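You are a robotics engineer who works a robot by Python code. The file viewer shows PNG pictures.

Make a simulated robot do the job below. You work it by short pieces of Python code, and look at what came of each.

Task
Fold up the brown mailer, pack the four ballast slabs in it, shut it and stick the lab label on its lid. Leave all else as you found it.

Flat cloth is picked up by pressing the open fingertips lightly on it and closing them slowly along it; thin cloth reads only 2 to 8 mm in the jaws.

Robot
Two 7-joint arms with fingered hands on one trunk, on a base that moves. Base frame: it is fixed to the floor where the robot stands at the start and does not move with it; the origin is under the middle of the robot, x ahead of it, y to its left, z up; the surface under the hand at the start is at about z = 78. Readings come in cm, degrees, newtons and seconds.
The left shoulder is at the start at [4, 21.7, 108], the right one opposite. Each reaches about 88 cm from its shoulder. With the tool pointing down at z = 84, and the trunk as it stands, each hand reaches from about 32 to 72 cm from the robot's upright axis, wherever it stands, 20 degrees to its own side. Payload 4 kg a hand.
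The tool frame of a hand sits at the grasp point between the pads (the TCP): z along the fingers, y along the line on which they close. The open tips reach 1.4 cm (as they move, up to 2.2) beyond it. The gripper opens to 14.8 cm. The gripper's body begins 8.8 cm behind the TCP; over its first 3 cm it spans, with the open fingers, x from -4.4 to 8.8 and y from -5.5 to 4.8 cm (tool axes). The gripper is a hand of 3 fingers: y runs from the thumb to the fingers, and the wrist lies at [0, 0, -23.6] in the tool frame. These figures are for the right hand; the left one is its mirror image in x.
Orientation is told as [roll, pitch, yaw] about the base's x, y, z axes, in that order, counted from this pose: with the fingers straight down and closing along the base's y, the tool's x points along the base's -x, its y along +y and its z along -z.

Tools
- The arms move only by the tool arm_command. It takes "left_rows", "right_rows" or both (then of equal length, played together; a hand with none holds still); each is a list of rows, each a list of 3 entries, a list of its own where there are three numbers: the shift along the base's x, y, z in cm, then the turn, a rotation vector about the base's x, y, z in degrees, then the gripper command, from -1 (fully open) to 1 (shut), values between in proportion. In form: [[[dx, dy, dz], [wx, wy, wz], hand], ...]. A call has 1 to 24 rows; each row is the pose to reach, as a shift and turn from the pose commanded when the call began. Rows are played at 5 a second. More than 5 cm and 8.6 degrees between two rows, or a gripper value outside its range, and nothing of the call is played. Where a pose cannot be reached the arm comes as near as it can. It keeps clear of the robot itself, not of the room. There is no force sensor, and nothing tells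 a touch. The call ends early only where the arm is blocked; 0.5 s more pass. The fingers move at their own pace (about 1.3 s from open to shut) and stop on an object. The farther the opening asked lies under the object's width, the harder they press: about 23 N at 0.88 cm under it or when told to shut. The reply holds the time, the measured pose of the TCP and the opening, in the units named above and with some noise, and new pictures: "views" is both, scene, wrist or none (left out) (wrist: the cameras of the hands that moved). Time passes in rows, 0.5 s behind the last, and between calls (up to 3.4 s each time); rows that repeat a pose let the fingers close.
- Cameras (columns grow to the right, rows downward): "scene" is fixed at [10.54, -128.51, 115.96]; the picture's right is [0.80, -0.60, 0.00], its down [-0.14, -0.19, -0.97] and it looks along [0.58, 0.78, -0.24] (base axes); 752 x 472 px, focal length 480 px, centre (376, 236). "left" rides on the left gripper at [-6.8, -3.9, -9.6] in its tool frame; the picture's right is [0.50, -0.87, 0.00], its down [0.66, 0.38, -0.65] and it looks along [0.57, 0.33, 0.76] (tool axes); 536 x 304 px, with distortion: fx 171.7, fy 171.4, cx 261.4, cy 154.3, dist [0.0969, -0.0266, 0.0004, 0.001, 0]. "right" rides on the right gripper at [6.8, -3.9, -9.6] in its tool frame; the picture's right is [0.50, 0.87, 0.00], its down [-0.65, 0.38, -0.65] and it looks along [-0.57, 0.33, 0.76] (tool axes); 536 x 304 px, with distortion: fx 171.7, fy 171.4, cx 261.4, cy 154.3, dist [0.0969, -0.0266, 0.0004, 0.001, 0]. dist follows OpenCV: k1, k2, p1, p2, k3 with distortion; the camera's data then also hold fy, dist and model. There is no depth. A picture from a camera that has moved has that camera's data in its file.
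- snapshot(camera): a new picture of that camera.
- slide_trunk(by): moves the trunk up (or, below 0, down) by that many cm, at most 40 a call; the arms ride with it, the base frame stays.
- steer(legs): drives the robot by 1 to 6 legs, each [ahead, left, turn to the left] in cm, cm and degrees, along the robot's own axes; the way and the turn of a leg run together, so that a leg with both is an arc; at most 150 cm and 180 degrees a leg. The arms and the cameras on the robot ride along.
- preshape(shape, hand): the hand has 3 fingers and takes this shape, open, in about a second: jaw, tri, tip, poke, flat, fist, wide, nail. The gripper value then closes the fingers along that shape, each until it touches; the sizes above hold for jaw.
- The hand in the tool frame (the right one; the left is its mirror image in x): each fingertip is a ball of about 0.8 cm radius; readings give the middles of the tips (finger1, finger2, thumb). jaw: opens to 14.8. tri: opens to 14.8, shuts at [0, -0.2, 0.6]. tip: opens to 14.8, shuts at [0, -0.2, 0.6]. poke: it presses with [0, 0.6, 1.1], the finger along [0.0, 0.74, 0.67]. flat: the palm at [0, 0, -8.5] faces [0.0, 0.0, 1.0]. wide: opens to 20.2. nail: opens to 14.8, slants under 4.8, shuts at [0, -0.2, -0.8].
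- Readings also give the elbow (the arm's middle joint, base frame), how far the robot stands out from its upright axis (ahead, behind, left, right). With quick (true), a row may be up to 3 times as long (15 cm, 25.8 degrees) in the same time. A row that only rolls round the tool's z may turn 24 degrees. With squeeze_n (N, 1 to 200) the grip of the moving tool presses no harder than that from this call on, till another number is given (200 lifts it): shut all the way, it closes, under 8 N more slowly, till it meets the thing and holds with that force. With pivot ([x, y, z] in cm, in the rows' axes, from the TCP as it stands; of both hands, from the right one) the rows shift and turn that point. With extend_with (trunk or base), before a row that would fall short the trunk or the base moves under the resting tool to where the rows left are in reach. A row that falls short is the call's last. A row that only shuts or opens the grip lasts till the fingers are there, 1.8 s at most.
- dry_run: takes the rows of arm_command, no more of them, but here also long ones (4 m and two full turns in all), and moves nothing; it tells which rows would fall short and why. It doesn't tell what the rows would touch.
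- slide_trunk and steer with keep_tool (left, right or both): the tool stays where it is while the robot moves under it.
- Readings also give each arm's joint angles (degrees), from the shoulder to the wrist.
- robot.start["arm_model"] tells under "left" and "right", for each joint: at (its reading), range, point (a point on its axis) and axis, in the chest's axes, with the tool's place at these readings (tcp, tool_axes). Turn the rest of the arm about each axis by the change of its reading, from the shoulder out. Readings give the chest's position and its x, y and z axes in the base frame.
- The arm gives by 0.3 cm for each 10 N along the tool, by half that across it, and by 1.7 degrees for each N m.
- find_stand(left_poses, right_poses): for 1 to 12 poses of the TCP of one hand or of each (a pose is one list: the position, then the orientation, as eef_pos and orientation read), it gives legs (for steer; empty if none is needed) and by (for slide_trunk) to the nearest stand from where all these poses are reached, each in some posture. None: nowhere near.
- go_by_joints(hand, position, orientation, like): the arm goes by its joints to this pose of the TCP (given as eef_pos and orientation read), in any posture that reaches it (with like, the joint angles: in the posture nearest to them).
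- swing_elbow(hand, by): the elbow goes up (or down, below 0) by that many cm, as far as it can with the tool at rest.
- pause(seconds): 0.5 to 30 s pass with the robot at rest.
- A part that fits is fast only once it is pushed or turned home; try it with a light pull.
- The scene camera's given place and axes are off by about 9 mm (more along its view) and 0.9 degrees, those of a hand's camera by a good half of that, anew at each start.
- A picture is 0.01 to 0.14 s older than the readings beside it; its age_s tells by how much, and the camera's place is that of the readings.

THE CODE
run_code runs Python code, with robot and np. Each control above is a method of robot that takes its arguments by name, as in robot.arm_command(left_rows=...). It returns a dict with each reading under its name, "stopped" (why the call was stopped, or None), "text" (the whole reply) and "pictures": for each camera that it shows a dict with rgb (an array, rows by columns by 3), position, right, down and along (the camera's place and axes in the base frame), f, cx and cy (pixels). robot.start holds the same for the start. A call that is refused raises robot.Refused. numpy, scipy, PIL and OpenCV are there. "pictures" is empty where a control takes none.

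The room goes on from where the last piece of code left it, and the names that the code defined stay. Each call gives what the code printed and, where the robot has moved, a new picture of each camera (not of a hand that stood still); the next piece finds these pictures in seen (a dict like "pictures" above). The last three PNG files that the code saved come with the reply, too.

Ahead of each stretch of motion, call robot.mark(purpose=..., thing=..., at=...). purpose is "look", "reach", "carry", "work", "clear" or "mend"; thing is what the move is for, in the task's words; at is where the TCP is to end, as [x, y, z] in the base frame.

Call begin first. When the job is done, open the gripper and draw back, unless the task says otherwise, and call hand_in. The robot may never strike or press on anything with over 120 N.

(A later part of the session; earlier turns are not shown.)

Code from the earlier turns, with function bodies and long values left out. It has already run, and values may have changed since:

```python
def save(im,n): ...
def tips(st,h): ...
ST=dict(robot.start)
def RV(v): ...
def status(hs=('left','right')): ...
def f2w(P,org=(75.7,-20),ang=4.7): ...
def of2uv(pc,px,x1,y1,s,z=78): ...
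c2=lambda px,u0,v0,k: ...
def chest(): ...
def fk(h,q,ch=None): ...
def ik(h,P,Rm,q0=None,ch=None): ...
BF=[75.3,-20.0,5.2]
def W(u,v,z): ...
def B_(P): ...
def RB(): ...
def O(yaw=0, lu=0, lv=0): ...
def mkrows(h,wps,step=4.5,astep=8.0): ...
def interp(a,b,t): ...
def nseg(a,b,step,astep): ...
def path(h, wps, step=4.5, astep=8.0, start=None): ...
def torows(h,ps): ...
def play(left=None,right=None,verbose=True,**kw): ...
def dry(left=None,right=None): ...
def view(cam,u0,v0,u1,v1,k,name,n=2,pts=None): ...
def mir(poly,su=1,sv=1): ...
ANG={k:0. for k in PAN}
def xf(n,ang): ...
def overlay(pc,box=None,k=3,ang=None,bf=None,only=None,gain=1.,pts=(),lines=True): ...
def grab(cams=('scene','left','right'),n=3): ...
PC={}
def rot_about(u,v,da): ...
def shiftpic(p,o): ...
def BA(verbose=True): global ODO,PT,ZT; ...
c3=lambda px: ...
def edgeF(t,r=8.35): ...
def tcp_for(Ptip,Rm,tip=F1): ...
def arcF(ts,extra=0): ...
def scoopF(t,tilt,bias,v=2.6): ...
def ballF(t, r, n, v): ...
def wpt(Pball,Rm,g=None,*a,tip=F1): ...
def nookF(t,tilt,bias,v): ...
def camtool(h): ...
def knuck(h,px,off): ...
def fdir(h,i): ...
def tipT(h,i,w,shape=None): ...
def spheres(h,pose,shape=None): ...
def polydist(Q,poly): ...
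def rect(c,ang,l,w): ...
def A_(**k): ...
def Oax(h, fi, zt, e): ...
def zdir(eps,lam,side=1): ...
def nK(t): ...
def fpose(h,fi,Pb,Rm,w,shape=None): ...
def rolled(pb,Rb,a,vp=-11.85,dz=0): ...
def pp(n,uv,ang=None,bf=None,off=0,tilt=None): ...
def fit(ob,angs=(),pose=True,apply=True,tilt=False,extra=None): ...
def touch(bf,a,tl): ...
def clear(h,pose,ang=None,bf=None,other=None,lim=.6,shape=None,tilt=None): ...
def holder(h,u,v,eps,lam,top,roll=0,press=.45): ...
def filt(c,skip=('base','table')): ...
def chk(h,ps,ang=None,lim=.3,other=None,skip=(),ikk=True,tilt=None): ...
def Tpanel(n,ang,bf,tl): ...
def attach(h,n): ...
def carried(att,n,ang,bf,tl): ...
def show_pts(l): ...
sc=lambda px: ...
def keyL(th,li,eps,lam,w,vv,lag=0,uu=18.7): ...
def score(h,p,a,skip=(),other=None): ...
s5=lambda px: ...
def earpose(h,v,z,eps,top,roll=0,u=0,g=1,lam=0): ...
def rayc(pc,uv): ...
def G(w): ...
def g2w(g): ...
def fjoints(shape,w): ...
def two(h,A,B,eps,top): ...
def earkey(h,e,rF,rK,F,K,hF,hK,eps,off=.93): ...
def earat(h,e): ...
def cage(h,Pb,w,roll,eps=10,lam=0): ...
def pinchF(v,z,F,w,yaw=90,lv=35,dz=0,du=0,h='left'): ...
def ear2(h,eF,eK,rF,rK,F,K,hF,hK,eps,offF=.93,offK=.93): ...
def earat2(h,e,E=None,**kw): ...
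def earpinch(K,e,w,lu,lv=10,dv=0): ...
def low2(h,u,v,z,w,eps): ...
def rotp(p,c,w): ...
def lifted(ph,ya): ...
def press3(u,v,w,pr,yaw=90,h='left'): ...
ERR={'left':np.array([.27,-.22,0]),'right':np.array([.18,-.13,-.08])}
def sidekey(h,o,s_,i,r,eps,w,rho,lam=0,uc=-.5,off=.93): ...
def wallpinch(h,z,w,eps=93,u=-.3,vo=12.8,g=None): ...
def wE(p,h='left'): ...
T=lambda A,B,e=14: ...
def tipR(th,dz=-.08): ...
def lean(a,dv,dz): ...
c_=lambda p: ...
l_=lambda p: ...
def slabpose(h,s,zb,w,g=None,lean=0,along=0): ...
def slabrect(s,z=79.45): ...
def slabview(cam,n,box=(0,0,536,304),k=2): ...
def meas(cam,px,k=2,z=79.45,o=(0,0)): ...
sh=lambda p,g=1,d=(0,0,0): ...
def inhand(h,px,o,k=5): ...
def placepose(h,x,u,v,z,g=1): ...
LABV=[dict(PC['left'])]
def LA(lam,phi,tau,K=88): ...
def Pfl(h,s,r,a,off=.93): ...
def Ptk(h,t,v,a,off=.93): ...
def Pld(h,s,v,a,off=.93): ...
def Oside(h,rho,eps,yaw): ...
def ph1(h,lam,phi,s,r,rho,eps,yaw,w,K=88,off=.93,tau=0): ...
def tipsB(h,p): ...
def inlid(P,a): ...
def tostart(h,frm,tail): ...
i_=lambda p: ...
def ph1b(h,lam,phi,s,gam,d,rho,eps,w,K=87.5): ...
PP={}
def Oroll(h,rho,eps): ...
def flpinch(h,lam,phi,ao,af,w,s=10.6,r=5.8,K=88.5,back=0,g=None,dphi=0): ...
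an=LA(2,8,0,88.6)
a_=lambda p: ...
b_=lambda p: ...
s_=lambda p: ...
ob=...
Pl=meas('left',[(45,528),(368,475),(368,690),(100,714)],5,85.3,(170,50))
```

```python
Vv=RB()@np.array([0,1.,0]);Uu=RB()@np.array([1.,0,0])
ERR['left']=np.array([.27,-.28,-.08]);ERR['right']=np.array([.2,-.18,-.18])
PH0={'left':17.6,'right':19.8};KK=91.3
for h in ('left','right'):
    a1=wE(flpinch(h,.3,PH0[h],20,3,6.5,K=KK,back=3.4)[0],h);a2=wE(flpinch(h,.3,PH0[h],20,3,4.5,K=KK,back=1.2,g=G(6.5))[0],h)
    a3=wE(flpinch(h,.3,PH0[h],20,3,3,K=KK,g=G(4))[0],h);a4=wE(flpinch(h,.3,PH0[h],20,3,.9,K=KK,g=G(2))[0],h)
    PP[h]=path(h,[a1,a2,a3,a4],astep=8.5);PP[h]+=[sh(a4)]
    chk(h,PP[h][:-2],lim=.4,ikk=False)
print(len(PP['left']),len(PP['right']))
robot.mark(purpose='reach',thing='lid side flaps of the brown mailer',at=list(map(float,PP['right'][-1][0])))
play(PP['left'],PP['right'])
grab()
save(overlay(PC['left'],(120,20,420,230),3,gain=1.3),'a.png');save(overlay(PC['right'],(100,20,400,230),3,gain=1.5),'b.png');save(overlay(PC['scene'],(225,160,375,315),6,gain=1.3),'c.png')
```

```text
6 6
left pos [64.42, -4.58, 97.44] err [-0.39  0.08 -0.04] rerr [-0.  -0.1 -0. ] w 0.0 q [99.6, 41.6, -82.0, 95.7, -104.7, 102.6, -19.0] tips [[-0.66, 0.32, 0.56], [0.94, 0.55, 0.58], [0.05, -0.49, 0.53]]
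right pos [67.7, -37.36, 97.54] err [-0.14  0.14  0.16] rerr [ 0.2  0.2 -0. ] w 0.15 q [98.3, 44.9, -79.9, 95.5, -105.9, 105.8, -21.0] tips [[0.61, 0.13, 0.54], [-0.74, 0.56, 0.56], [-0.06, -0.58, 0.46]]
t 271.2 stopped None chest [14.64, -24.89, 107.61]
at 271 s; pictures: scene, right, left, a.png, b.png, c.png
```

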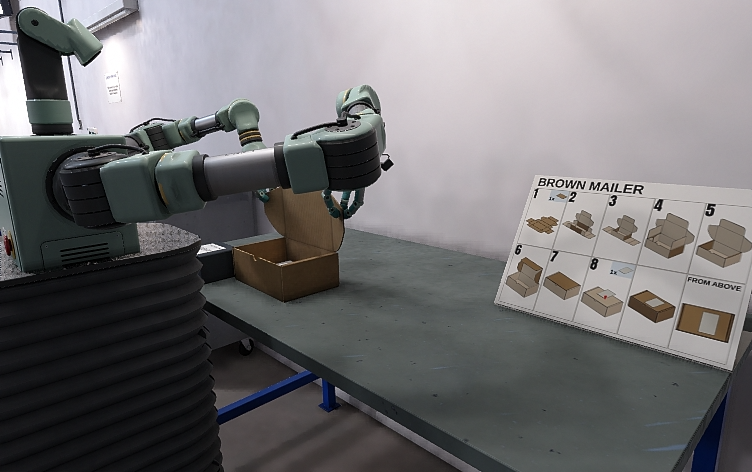

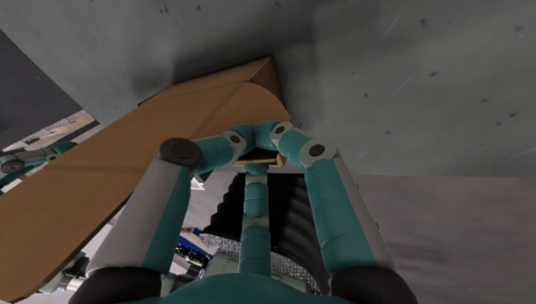

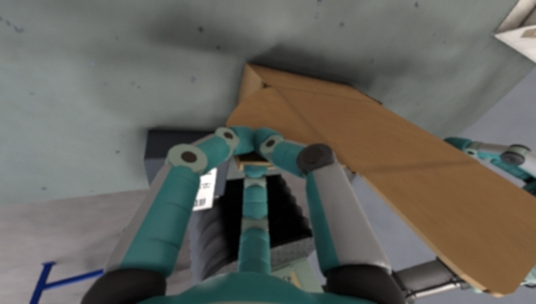

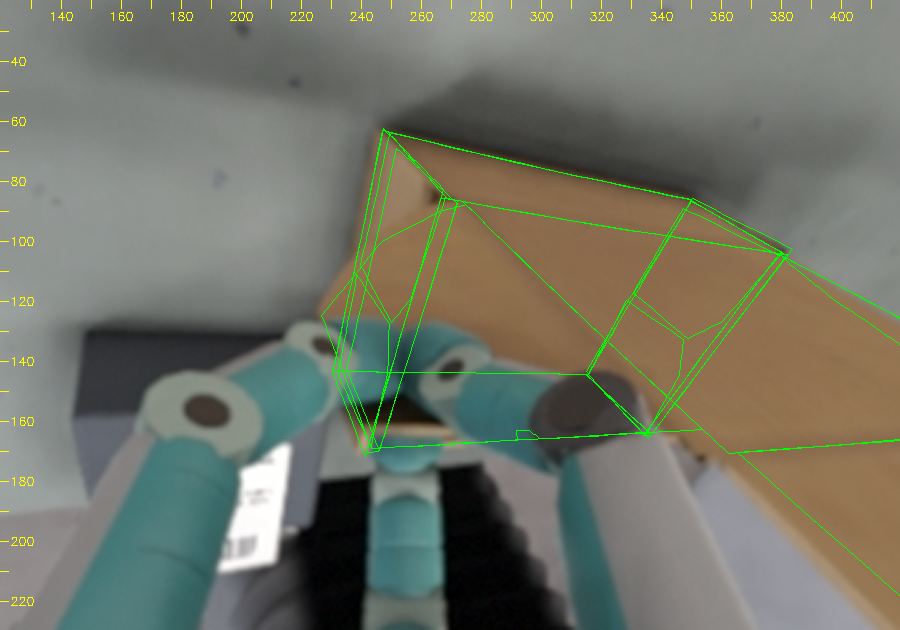

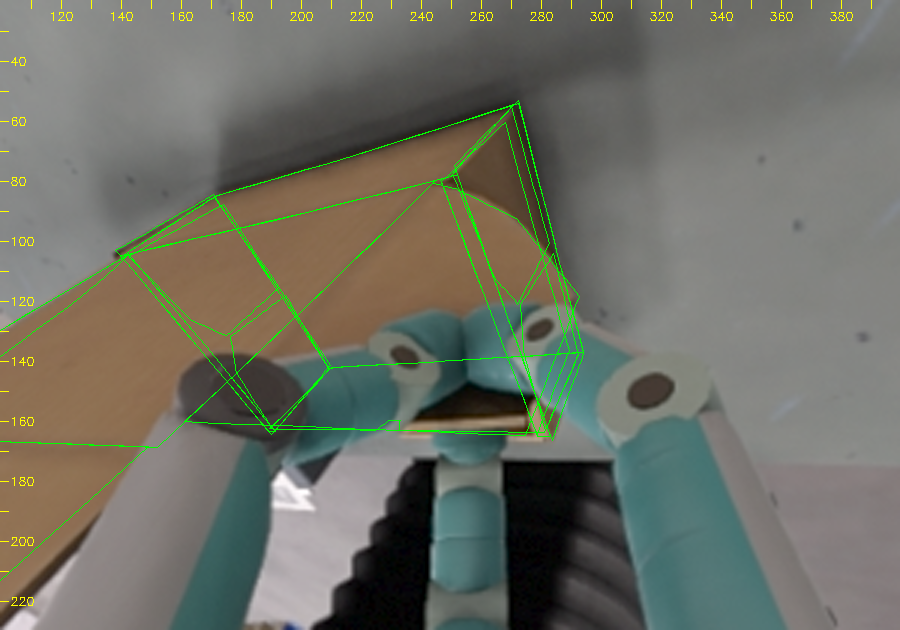

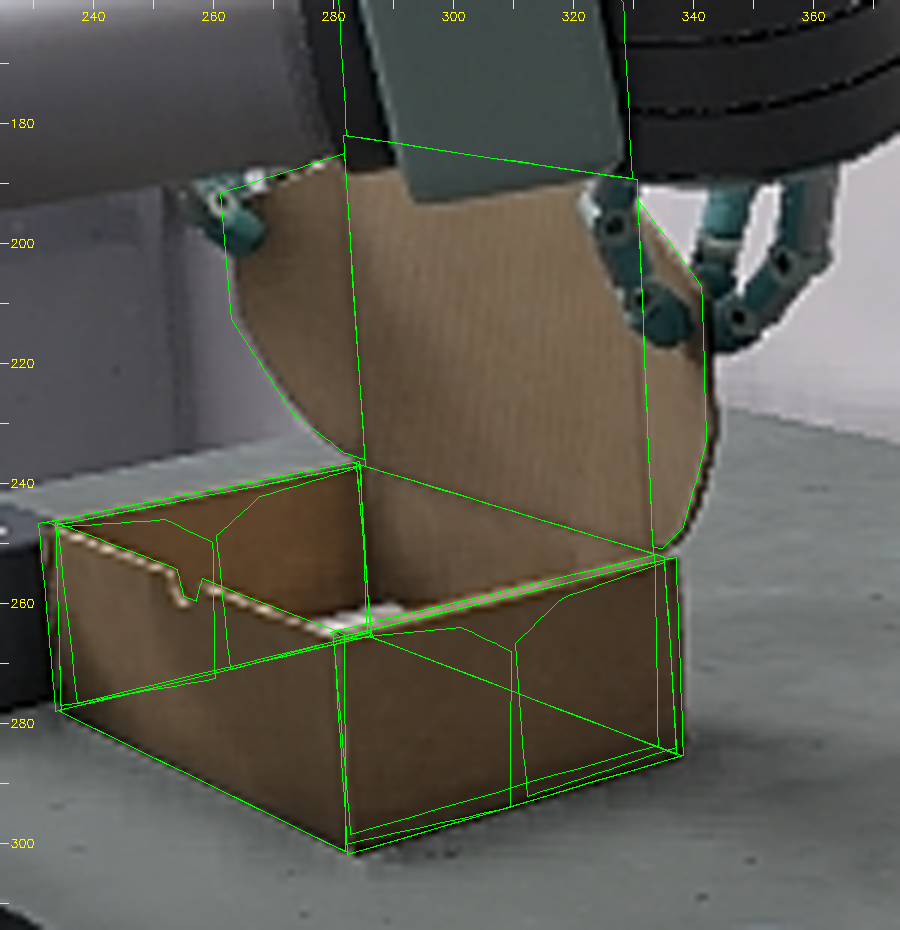

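```python
AO=lambda ph:np.interp(ph,[20,142],[20,15]);AF=lambda ph:np.interp(ph,[20,40,60,100,142],[3,5,8,14,19])
def fk_(h,ph,lam=.5): return wE(flpinch(h,lam,ph,AO(ph),AF(ph),.9,K=KK,g=1)[0],h)
for h in ('left','right'): PP[h]=path(h,[fk_(h,ph) for ph in (25.5,32.5,39.5,46.5,53.5,60.5,67.5,75)],astep=8.55)
print(len(PP['left']),len(PP['right']))
robot.mark(purpose='work',thing='lid side flaps of the brown mailer',at=list(map(float,PP['right'][-1][0])))
play(PP['left'],PP['right'])
grab()
an=LA(.5,75,0,KK)
save(overlay(PC['left'],(60,0,480,260),2,gain=1.3,ang=an),'a.png');save(overlay(PC['right'],(40,0,460,260),2,gain=1.5,ang=an),'b.png');save(overlay(PC['scene'],(225,160,375,315),6,gain=1.3,ang=an),'c.png')
```

```text
8 8
left pos [60.65, -8.65, 97.47] err [-0.42  0.26  0.08] rerr [ 0.6 -0.4  0.2] w 0.0 q [97.3, 40.3, -75.2, 112.1, -115.4, 104.4, 54.0] tips [[-0.65, 0.33, 0.53], [0.85, 0.59, 0.65], [0.05, -0.49, 0.53]]
right pos [63.25, -34.11, 97.48] err [-0.3   0.01  0.19] rerr [-0.1 -0.4 -0.4] w 0.15 q [94.7, 44.0, -71.6, 112.5, -116.8, 107.6, 49.8] tips [[0.61, 0.13, 0.54], [-0.89, 0.59, 0.69], [-0.01, -0.49, 0.36]]
t 273.6 stopped None chest [14.48, -24.85, 107.06]
at 274 s; pictures: scene, right, left, a.png, b.png, c.png
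```

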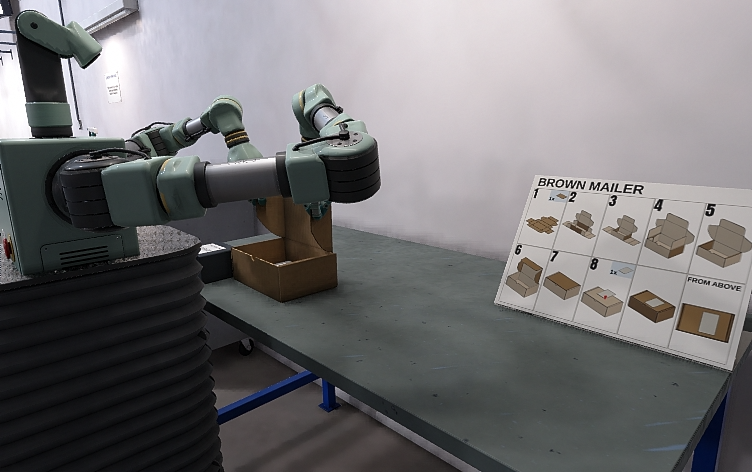

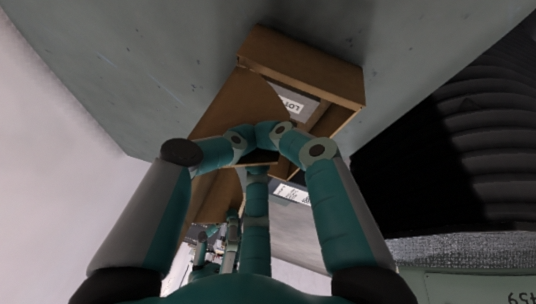

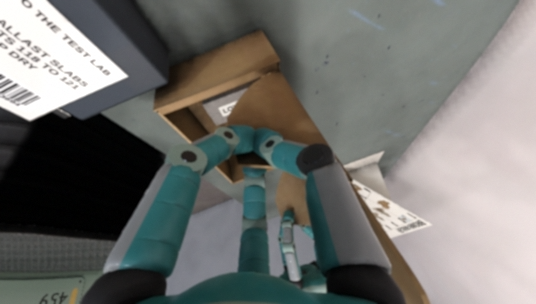

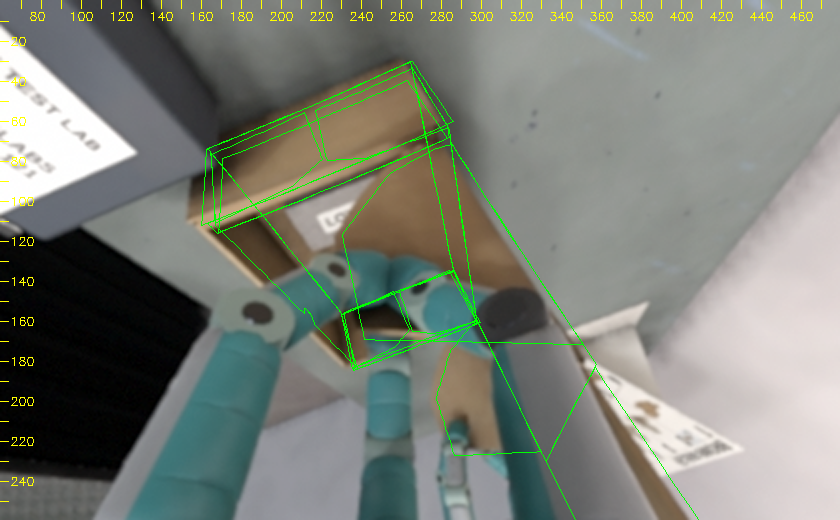

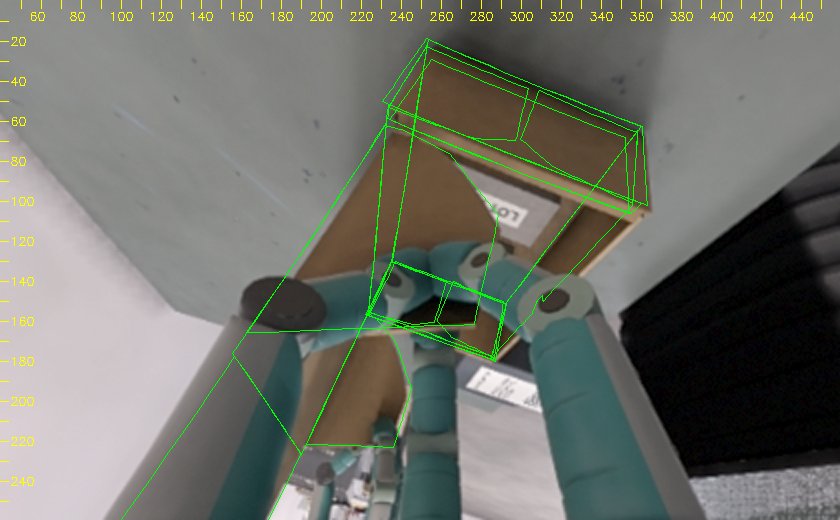

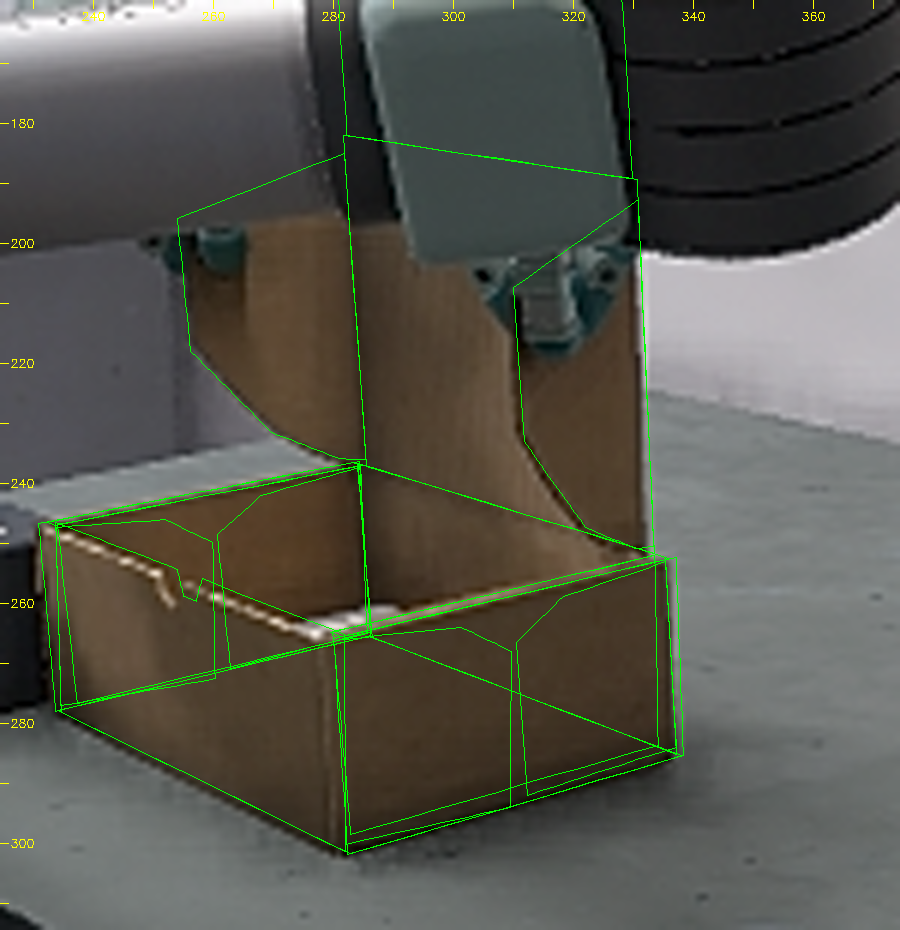

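```python
BF[0]-=.4
for h in ('left','right'): PP[h]=path(h,[fk_(h,ph,0) for ph in (82,89,96,103,110,117,124,131,138,144)],astep=8.55)
print(len(PP['left']),len(PP['right']))
robot.mark(purpose='work',thing='lid side flaps of the brown mailer',at=list(map(float,PP['right'][-1][0])))
play(PP['left'],PP['right'])
grab()
an=LA(0,144,0,KK)
save(overlay(PC['left'],(0,0,536,304),2,gain=1.3,ang=an),'a.png');save(overlay(PC['right'],(0,0,536,304),2,gain=1.5,ang=an),'b.png');save(overlay(PC['scene'],(225,160,375,315),6,gain=1.3,ang=an),'c.png')
```

```text
10 10
left pos [62.88, -14.45, 97.39] err [-0.31  0.57  0.01] rerr [0.8 0.7 0.4] w 0.0 q [92.7, 28.4, -69.4, 112.7, -134.2, 115.1, 129.2] tips [[-0.59, 0.04, 0.49], [0.92, 0.6, 0.7], [0.05, -0.49, 0.53]]
right pos [64.06, -27.91, 97.51] err [-0.34 -0.28  0.23] rerr [-0.6  0.2 -0.6] w 0.11 q [90.1, 32.2, -65.6, 114.9, -136.3, 118.4, 125.5] tips [[0.56, 0.03, 0.38], [-0.89, 0.67, 0.76], [-0.03, -0.66, 0.47]]
t 276.1 stopped None chest [14.46, -24.9, 107.13]
at 276 s; pictures: scene, right, left, a.png, b.png, c.png
```

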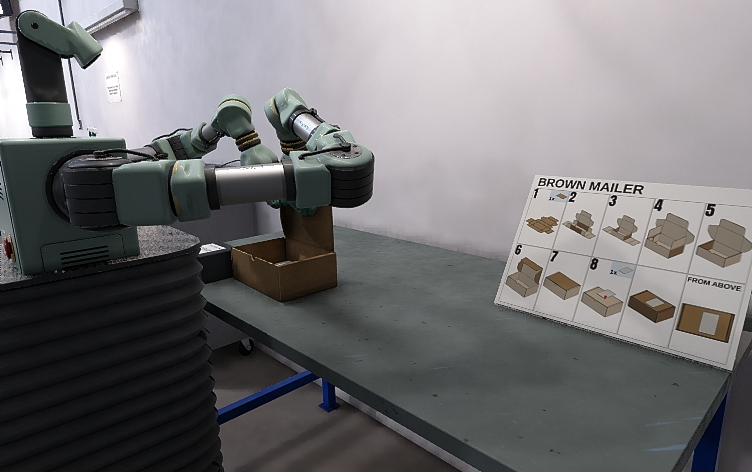

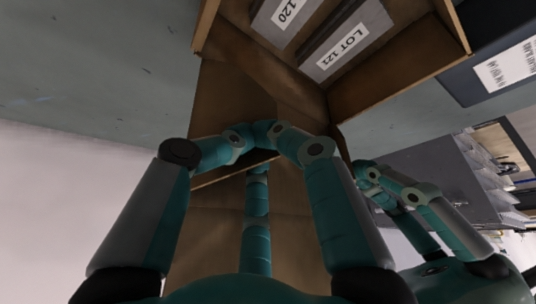

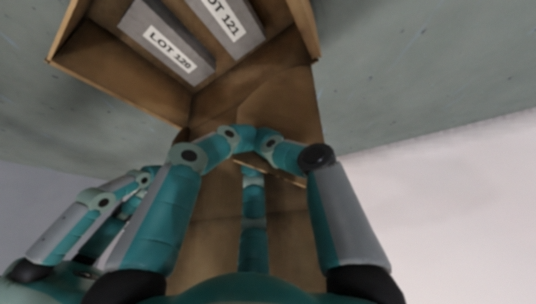

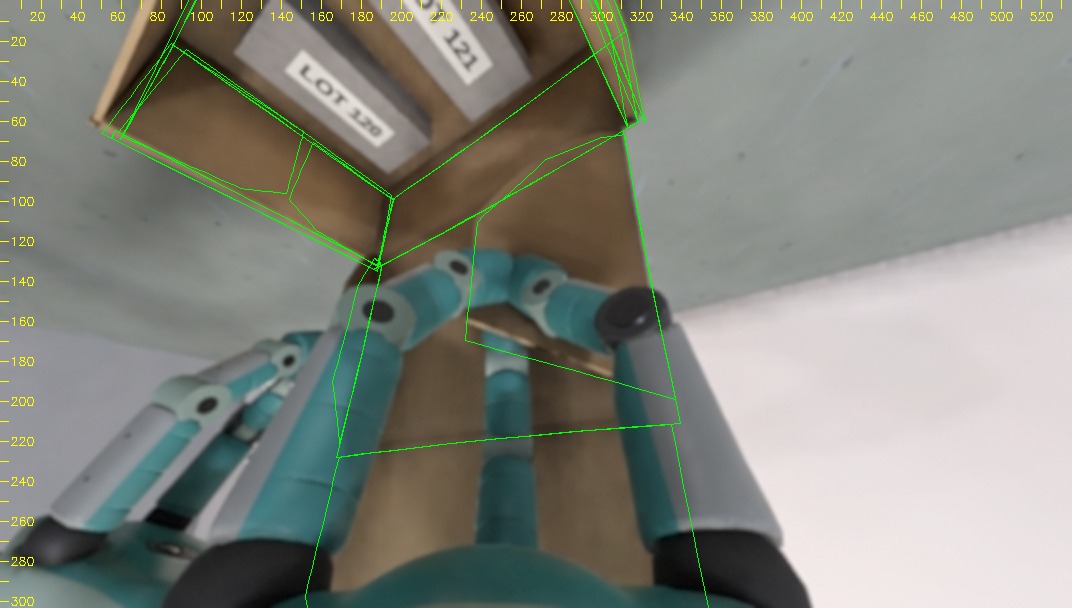

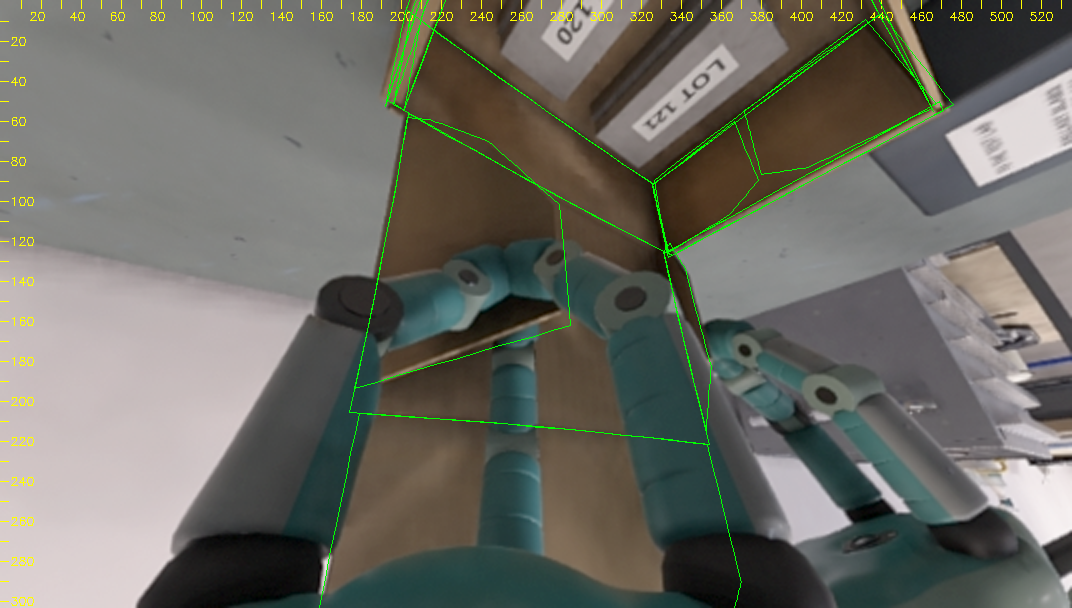

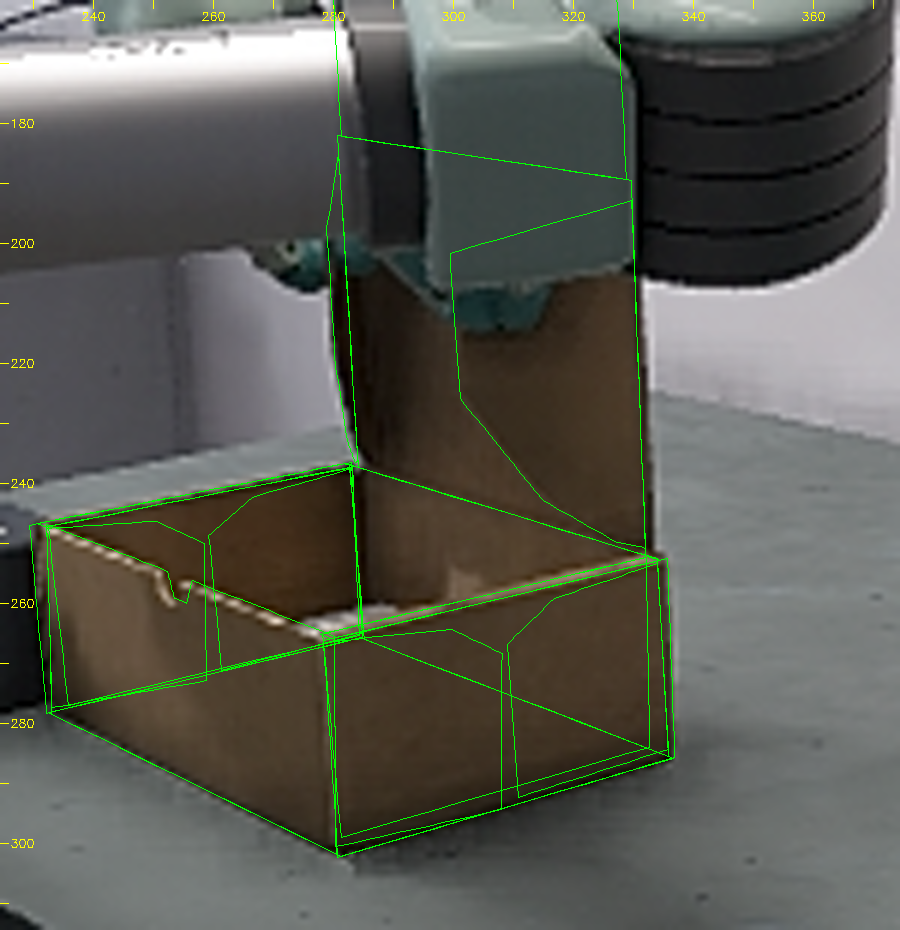

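```python
save(overlay(PC['left'],(170,40,370,240),5,gain=1.9,lines=False),'a.png');save(overlay(PC['right'],(160,30,370,240),5,gain=2.2,lines=False),'b.png')
print(B_(tips(ST,'left')).round(2),B_(tips(ST,'right')).round(2))
```

```text
[[ 3.35  6.56 18.65]
 [ 4.77  5.88 19.06]
 [ 4.04  7.03 18.72]] [[ 3.18 -6.74 18.88]
 [ 4.58 -5.96 19.14]
 [ 3.85 -7.36 18.85]]
at 276 s; pictures: a.png, b.png
```

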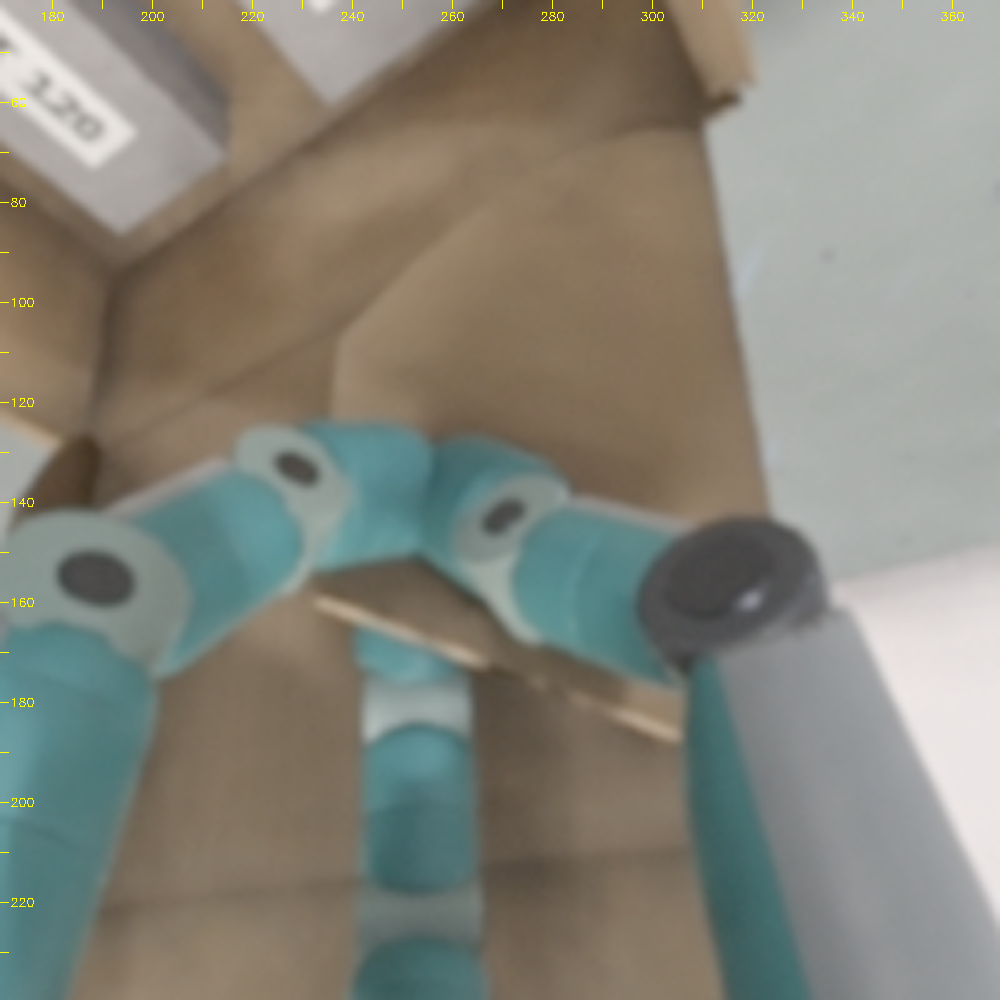

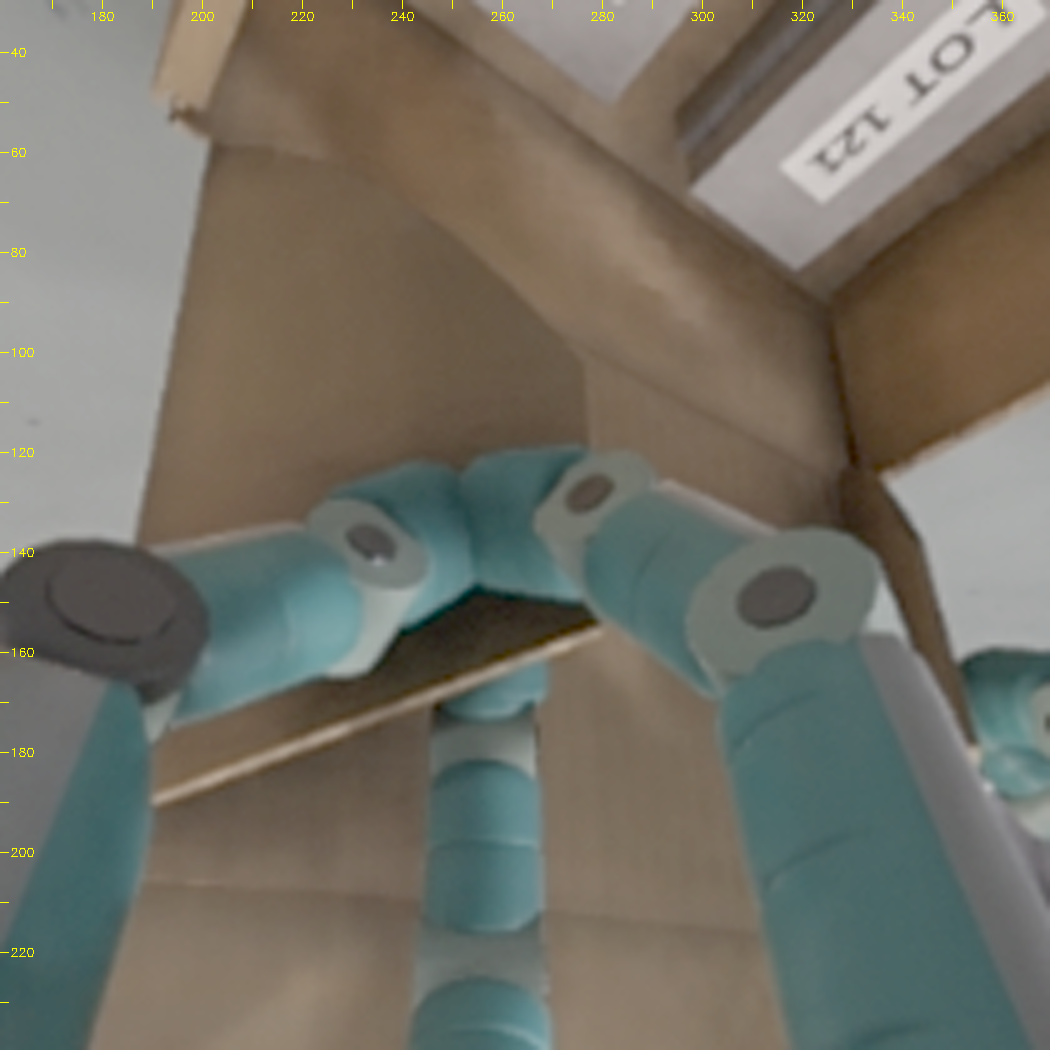

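```python
def fo_(h,ph,w,dphi,back=0,g=None):
    p,a=flpinch(h,0,ph,17,12,.9,K=KK,back=back,dphi=dphi,g=g if g is not None else G(w))
    R_=fjoints('wide',w)[3,0];p[0]=p[0]-p[1]@fdir(h,1)*(.93-R_/2-.31)*0+p[1]@fdir(h,1)*0
    return wE(p,h),a
for h in ('left','right'):
    e1=fk_(h,149.5,0)
    ks=[e1,fk_(h,143,0),fk_(h,136,0),fk_(h,129,0)]
    ks[2][2]=G(2.2);ks[3][2]=G(2.2)
    o=[fo_(h,116,3.4,7),fo_(h,104,3.4,12),fo_(h,95,3.4,15),fo_(h,94,3.4,15,back=2.5),fo_(h,94,3.4,15,back=5)]
    chk(h,[x[0] for x in o],[x[1] for x in o],lim=.5,ikk=False)
    PP[h]=path(h,ks+[x[0] for x in o],astep=8.55)
print(len(PP['left']),len(PP['right']))
robot.mark(purpose='work',thing='lid side flaps of the brown mailer',at=list(map(float,PP['right'][0][0])))
play(PP['left'][:1],PP['right'][:1])
print(B_(tips(ST,'left')).round(2),B_(tips(ST,'right')).round(2))
robot.mark(purpose='clear',thing='lid side flaps of the brown mailer',at=list(map(float,PP['right'][-1][0])))
play(PP['left'][1:],PP['right'][1:])
grab()
an=LA(0,95,0,KK)
save(overlay(PC['left'],(0,0,536,304),2,gain=1.5,ang=an),'a.png');save(overlay(PC['right'],(0,0,536,304),2,gain=1.8,ang=an),'b.png');save(overlay(PC['scene'],(225,160,375,315),6,gain=1.3,ang=an),'c.png')
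```

```text
0 {'f1tip/flL': -0.0, 'thtip/flL': 0.4} 
1 {'f1tip/flL': -0.2} 
2 {'f1tip/flL': -0.3} 
0 {'f1tip/flR': 0.4} 
1 {'f1tip/flR': 0.2} 
2 {'f1tip/flR': 0.2} 
3 {'f2tip/flR': 0.4} 
9 9
left pos [63.24, -14.64, 97.53] err [-0.43  0.67  0.15] rerr [1.1 0.9 0.7] w 0.0 q [92.4, 27.6, -68.8, 111.5, -135.4, 116.3, 134.1] tips [[-0.64, -0.14, 0.54], [0.81, 0.48, 0.68], [-0.02, -0.67, 0.56]]
right pos [64.52, -27.74, 97.55] err [-0.29 -0.49  0.27] rerr [-0.7  0.2 -0.6] w 0.1 q [89.6, 31.4, -64.9, 113.7, -137.5, 119.4, 130.3] tips [[0.75, -0.21, 0.41], [-0.92, 0.43, 0.57], [-0.01, -0.79, 0.62]]
t 276.9 stopped None chest [14.46, -24.92, 107.13]
[[ 3.66  6.44 18.7 ]
 [ 5.07  5.88 19.15]
 [ 4.27  6.98 18.75]] [[ 3.49 -6.78 18.79]
 [ 5.11 -6.2  19.31]
 [ 4.29 -7.33 18.7 ]]
left pos [58.98, -9.42, 102.14] err [-0.47  0.1   0.05] rerr [-0.  -0.3 -0. ] w 3.46 q [99.7, 38.2, -68.9, 113.0, -117.1, 113.1, 88.5] tips [[-2.17, 1.2, 0.65], [2.17, 1.26, 0.58], [-0.02, -2.46, 0.63]]
right pos [61.8, -33.53, 102.08] err [-0.03  0.24  0.09] rerr [-0.   0.1  0. ] w 3.53 q [97.7, 41.8, -65.9, 112.9, -118.5, 116.5, 83.6] tips [[2.18, 1.29, 0.55], [-2.22, 1.34, 0.65], [0.09, -2.47, 0.59]]
t 279.1 stopped None chest [14.44, -24.89, 107.13]
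at 279 s; pictures: scene, right, left, a.png, b.png, c.png
```

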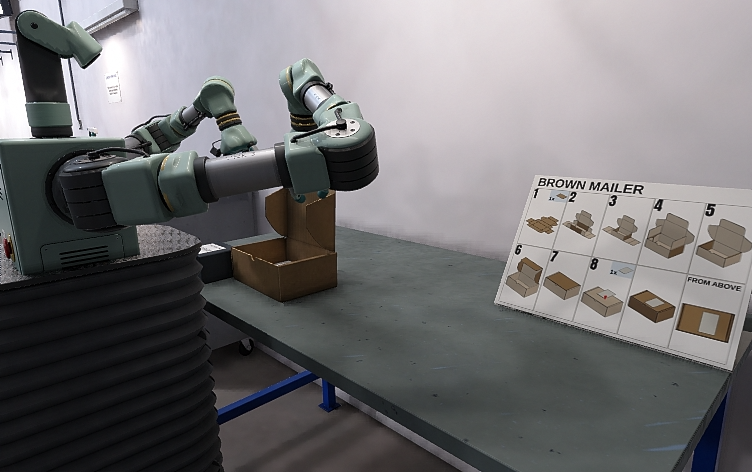

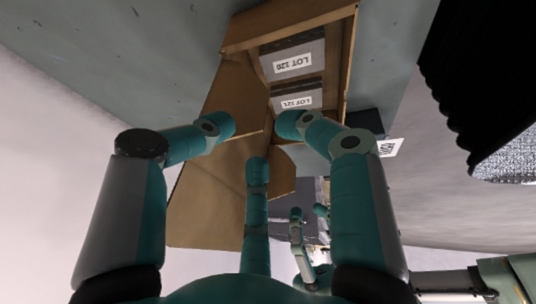

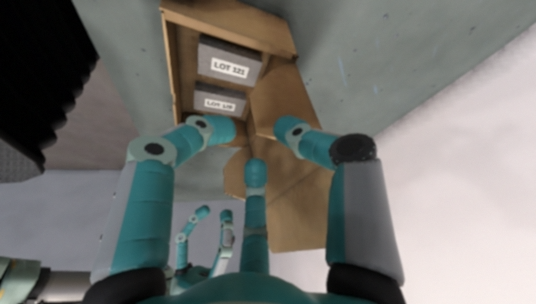

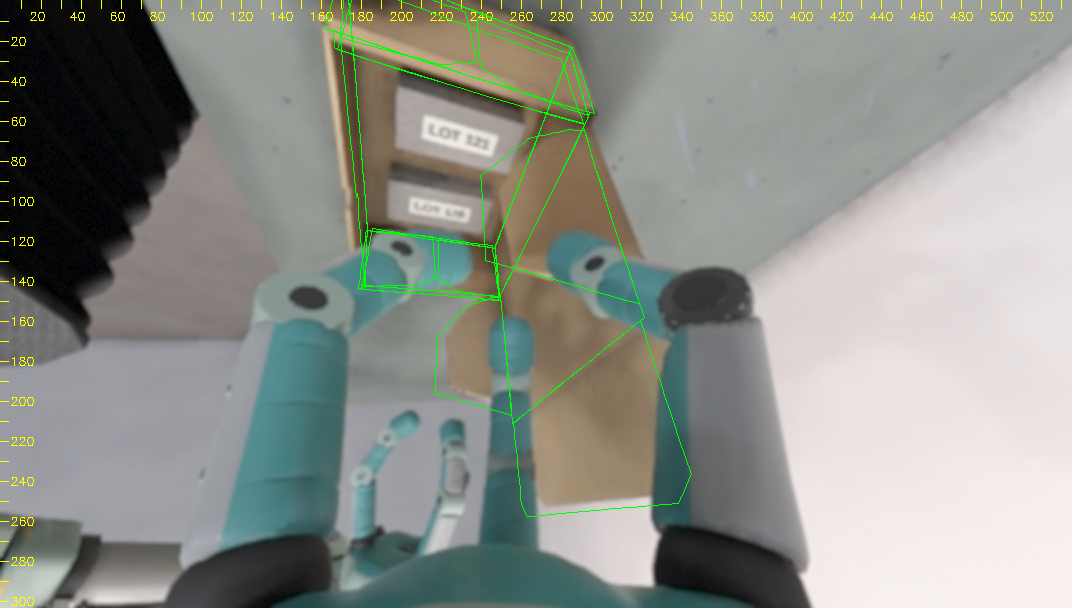

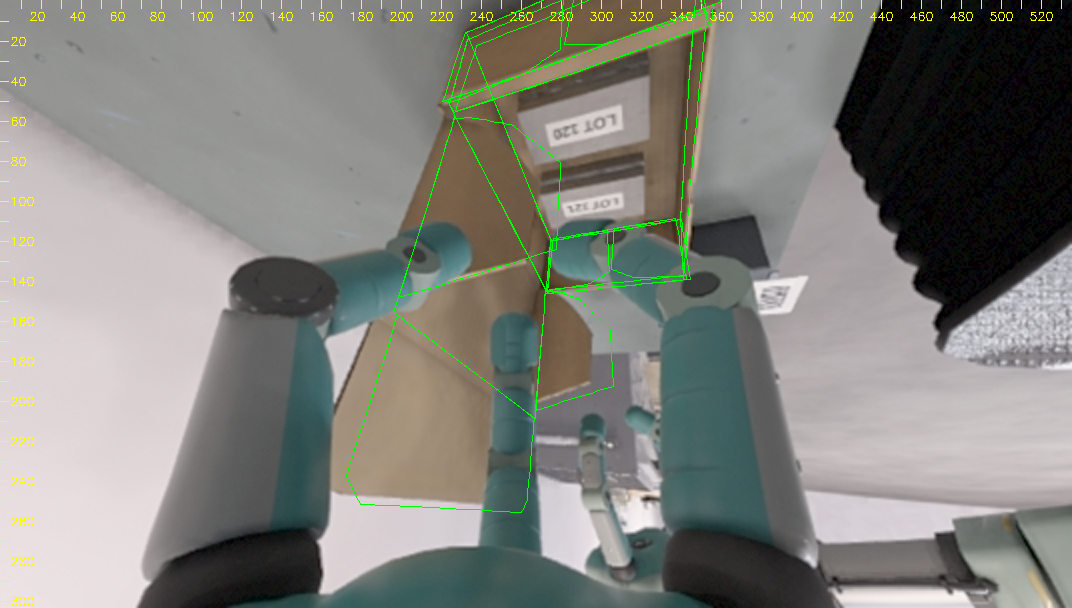

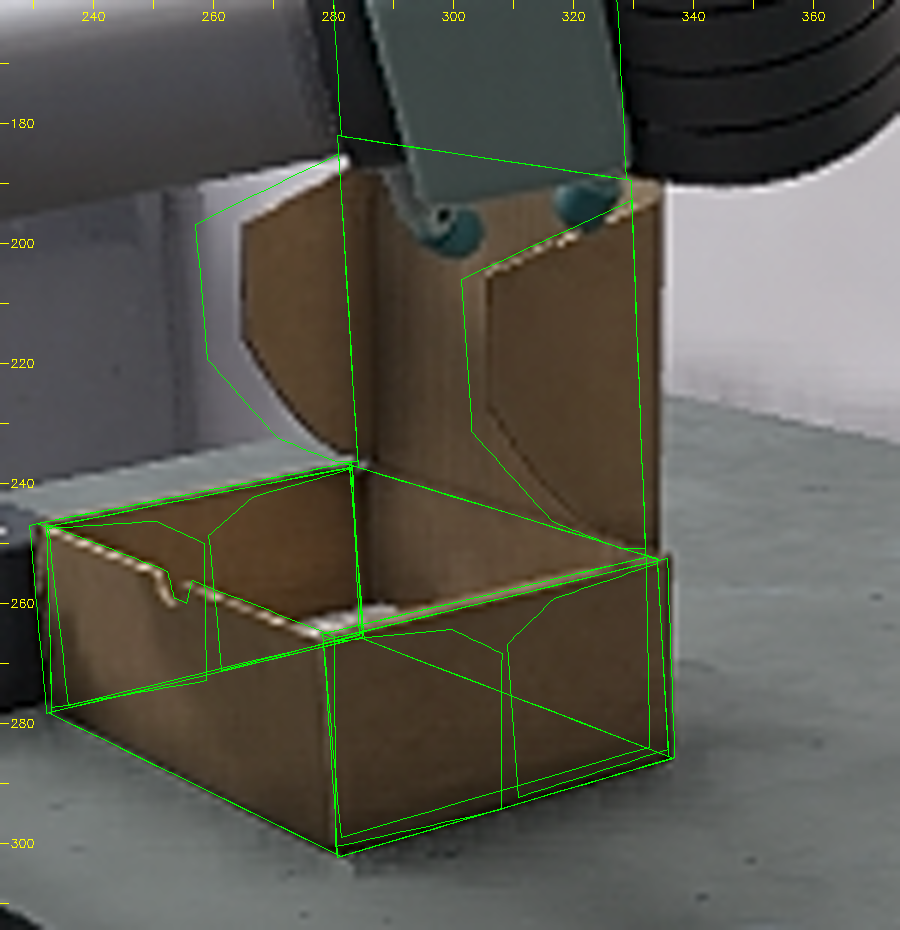

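```python
grab()
ANG.update(flL=100,flR=100)
save(overlay(PC['scene'],(300,130,560,330),4,gain=1.2),'a.png')
save(overlay(PC['left'],None,2,gain=1.2),'b.png')
save(overlay(PC['right'],None,2,gain=1.2),'c.png')
status()
```

```text
left pos [58.98, -9.42, 102.14] err [-0.47  0.1   0.05] rerr [-0.  -0.3 -0. ] w 3.46 q [99.7, 38.2, -68.9, 113.0, -117.1, 113.1, 88.5] tips [[-2.17, 1.2, 0.65], [2.17, 1.26, 0.58], [-0.02, -2.46, 0.63]]
right pos [61.8, -33.53, 102.08] err [-0.03  0.24  0.09] rerr [-0.   0.1  0. ] w 3.53 q [97.7, 41.8, -65.9, 112.9, -118.5, 116.5, 83.6] tips [[2.18, 1.29, 0.55], [-2.22, 1.34, 0.65], [0.09, -2.47, 0.59]]
t 279.1 stopped None chest [14.44, -24.89, 107.13]
at 279 s; pictures: a.png, b.png, c.png
```

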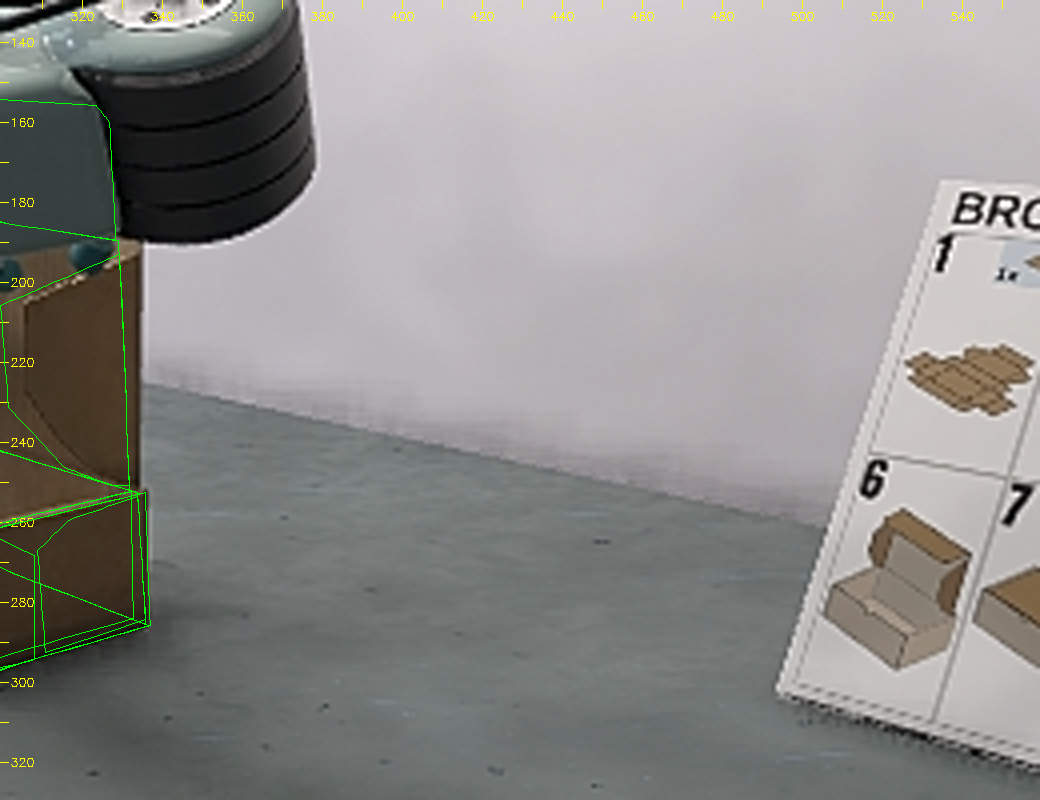

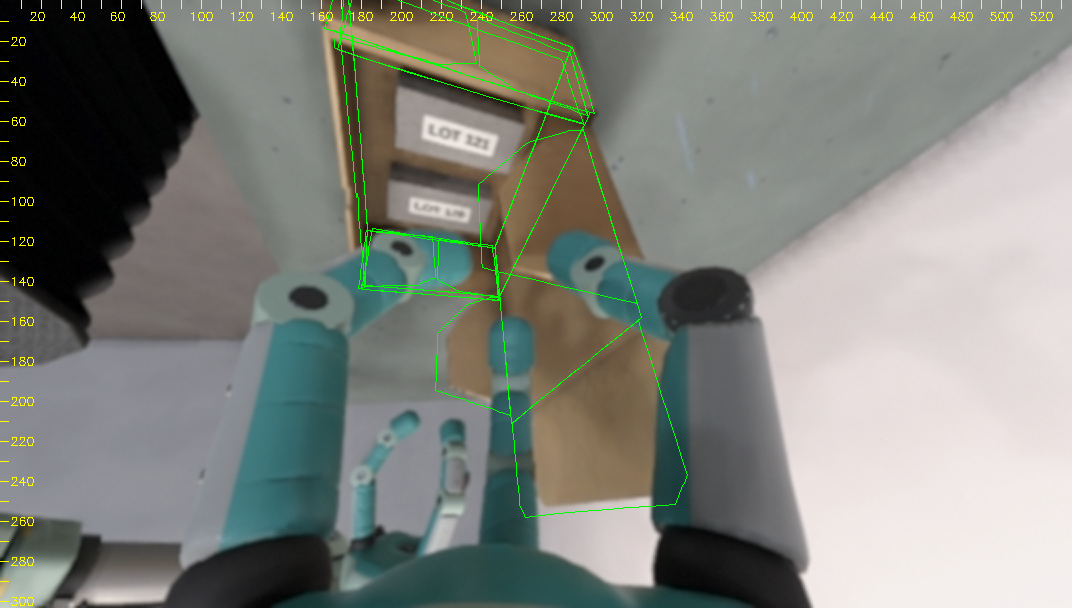

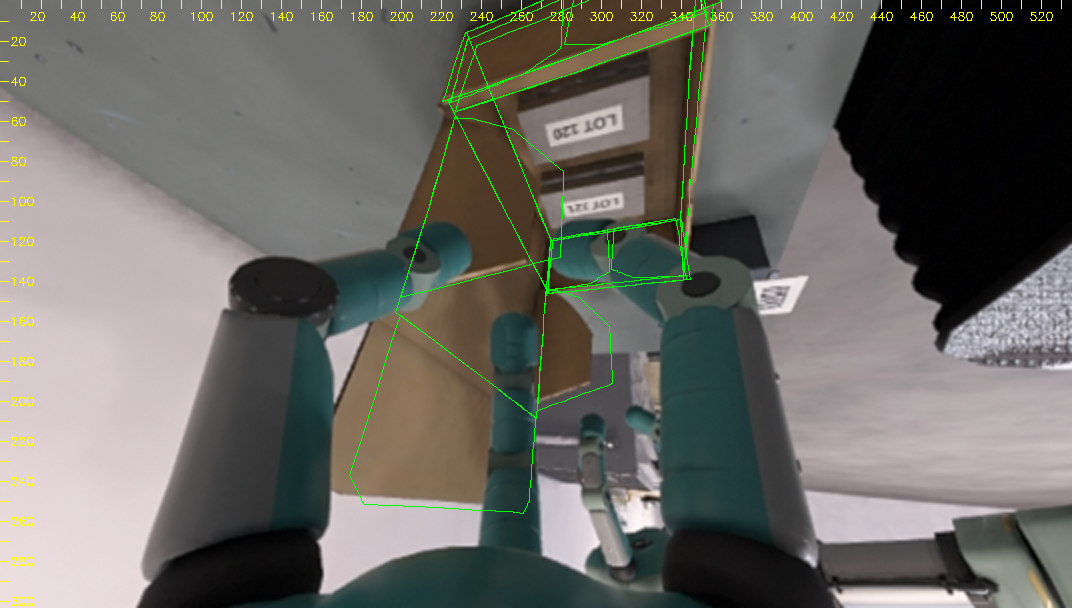

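```python
ANG.update(K=89,lid=-3.5)
save(overlay(PC['scene'],(170,110,390,330),5,gain=1.3),'a.png')
save(overlay(PC['scene'],(480,160,752,360),4,gain=1.0,lines=False),'b.png')
save(overlay(PC['scene'],None,2,gain=1.1,lines=False),'c.png')
```

```text
at 279 s; pictures: a.png, b.png, c.png
```

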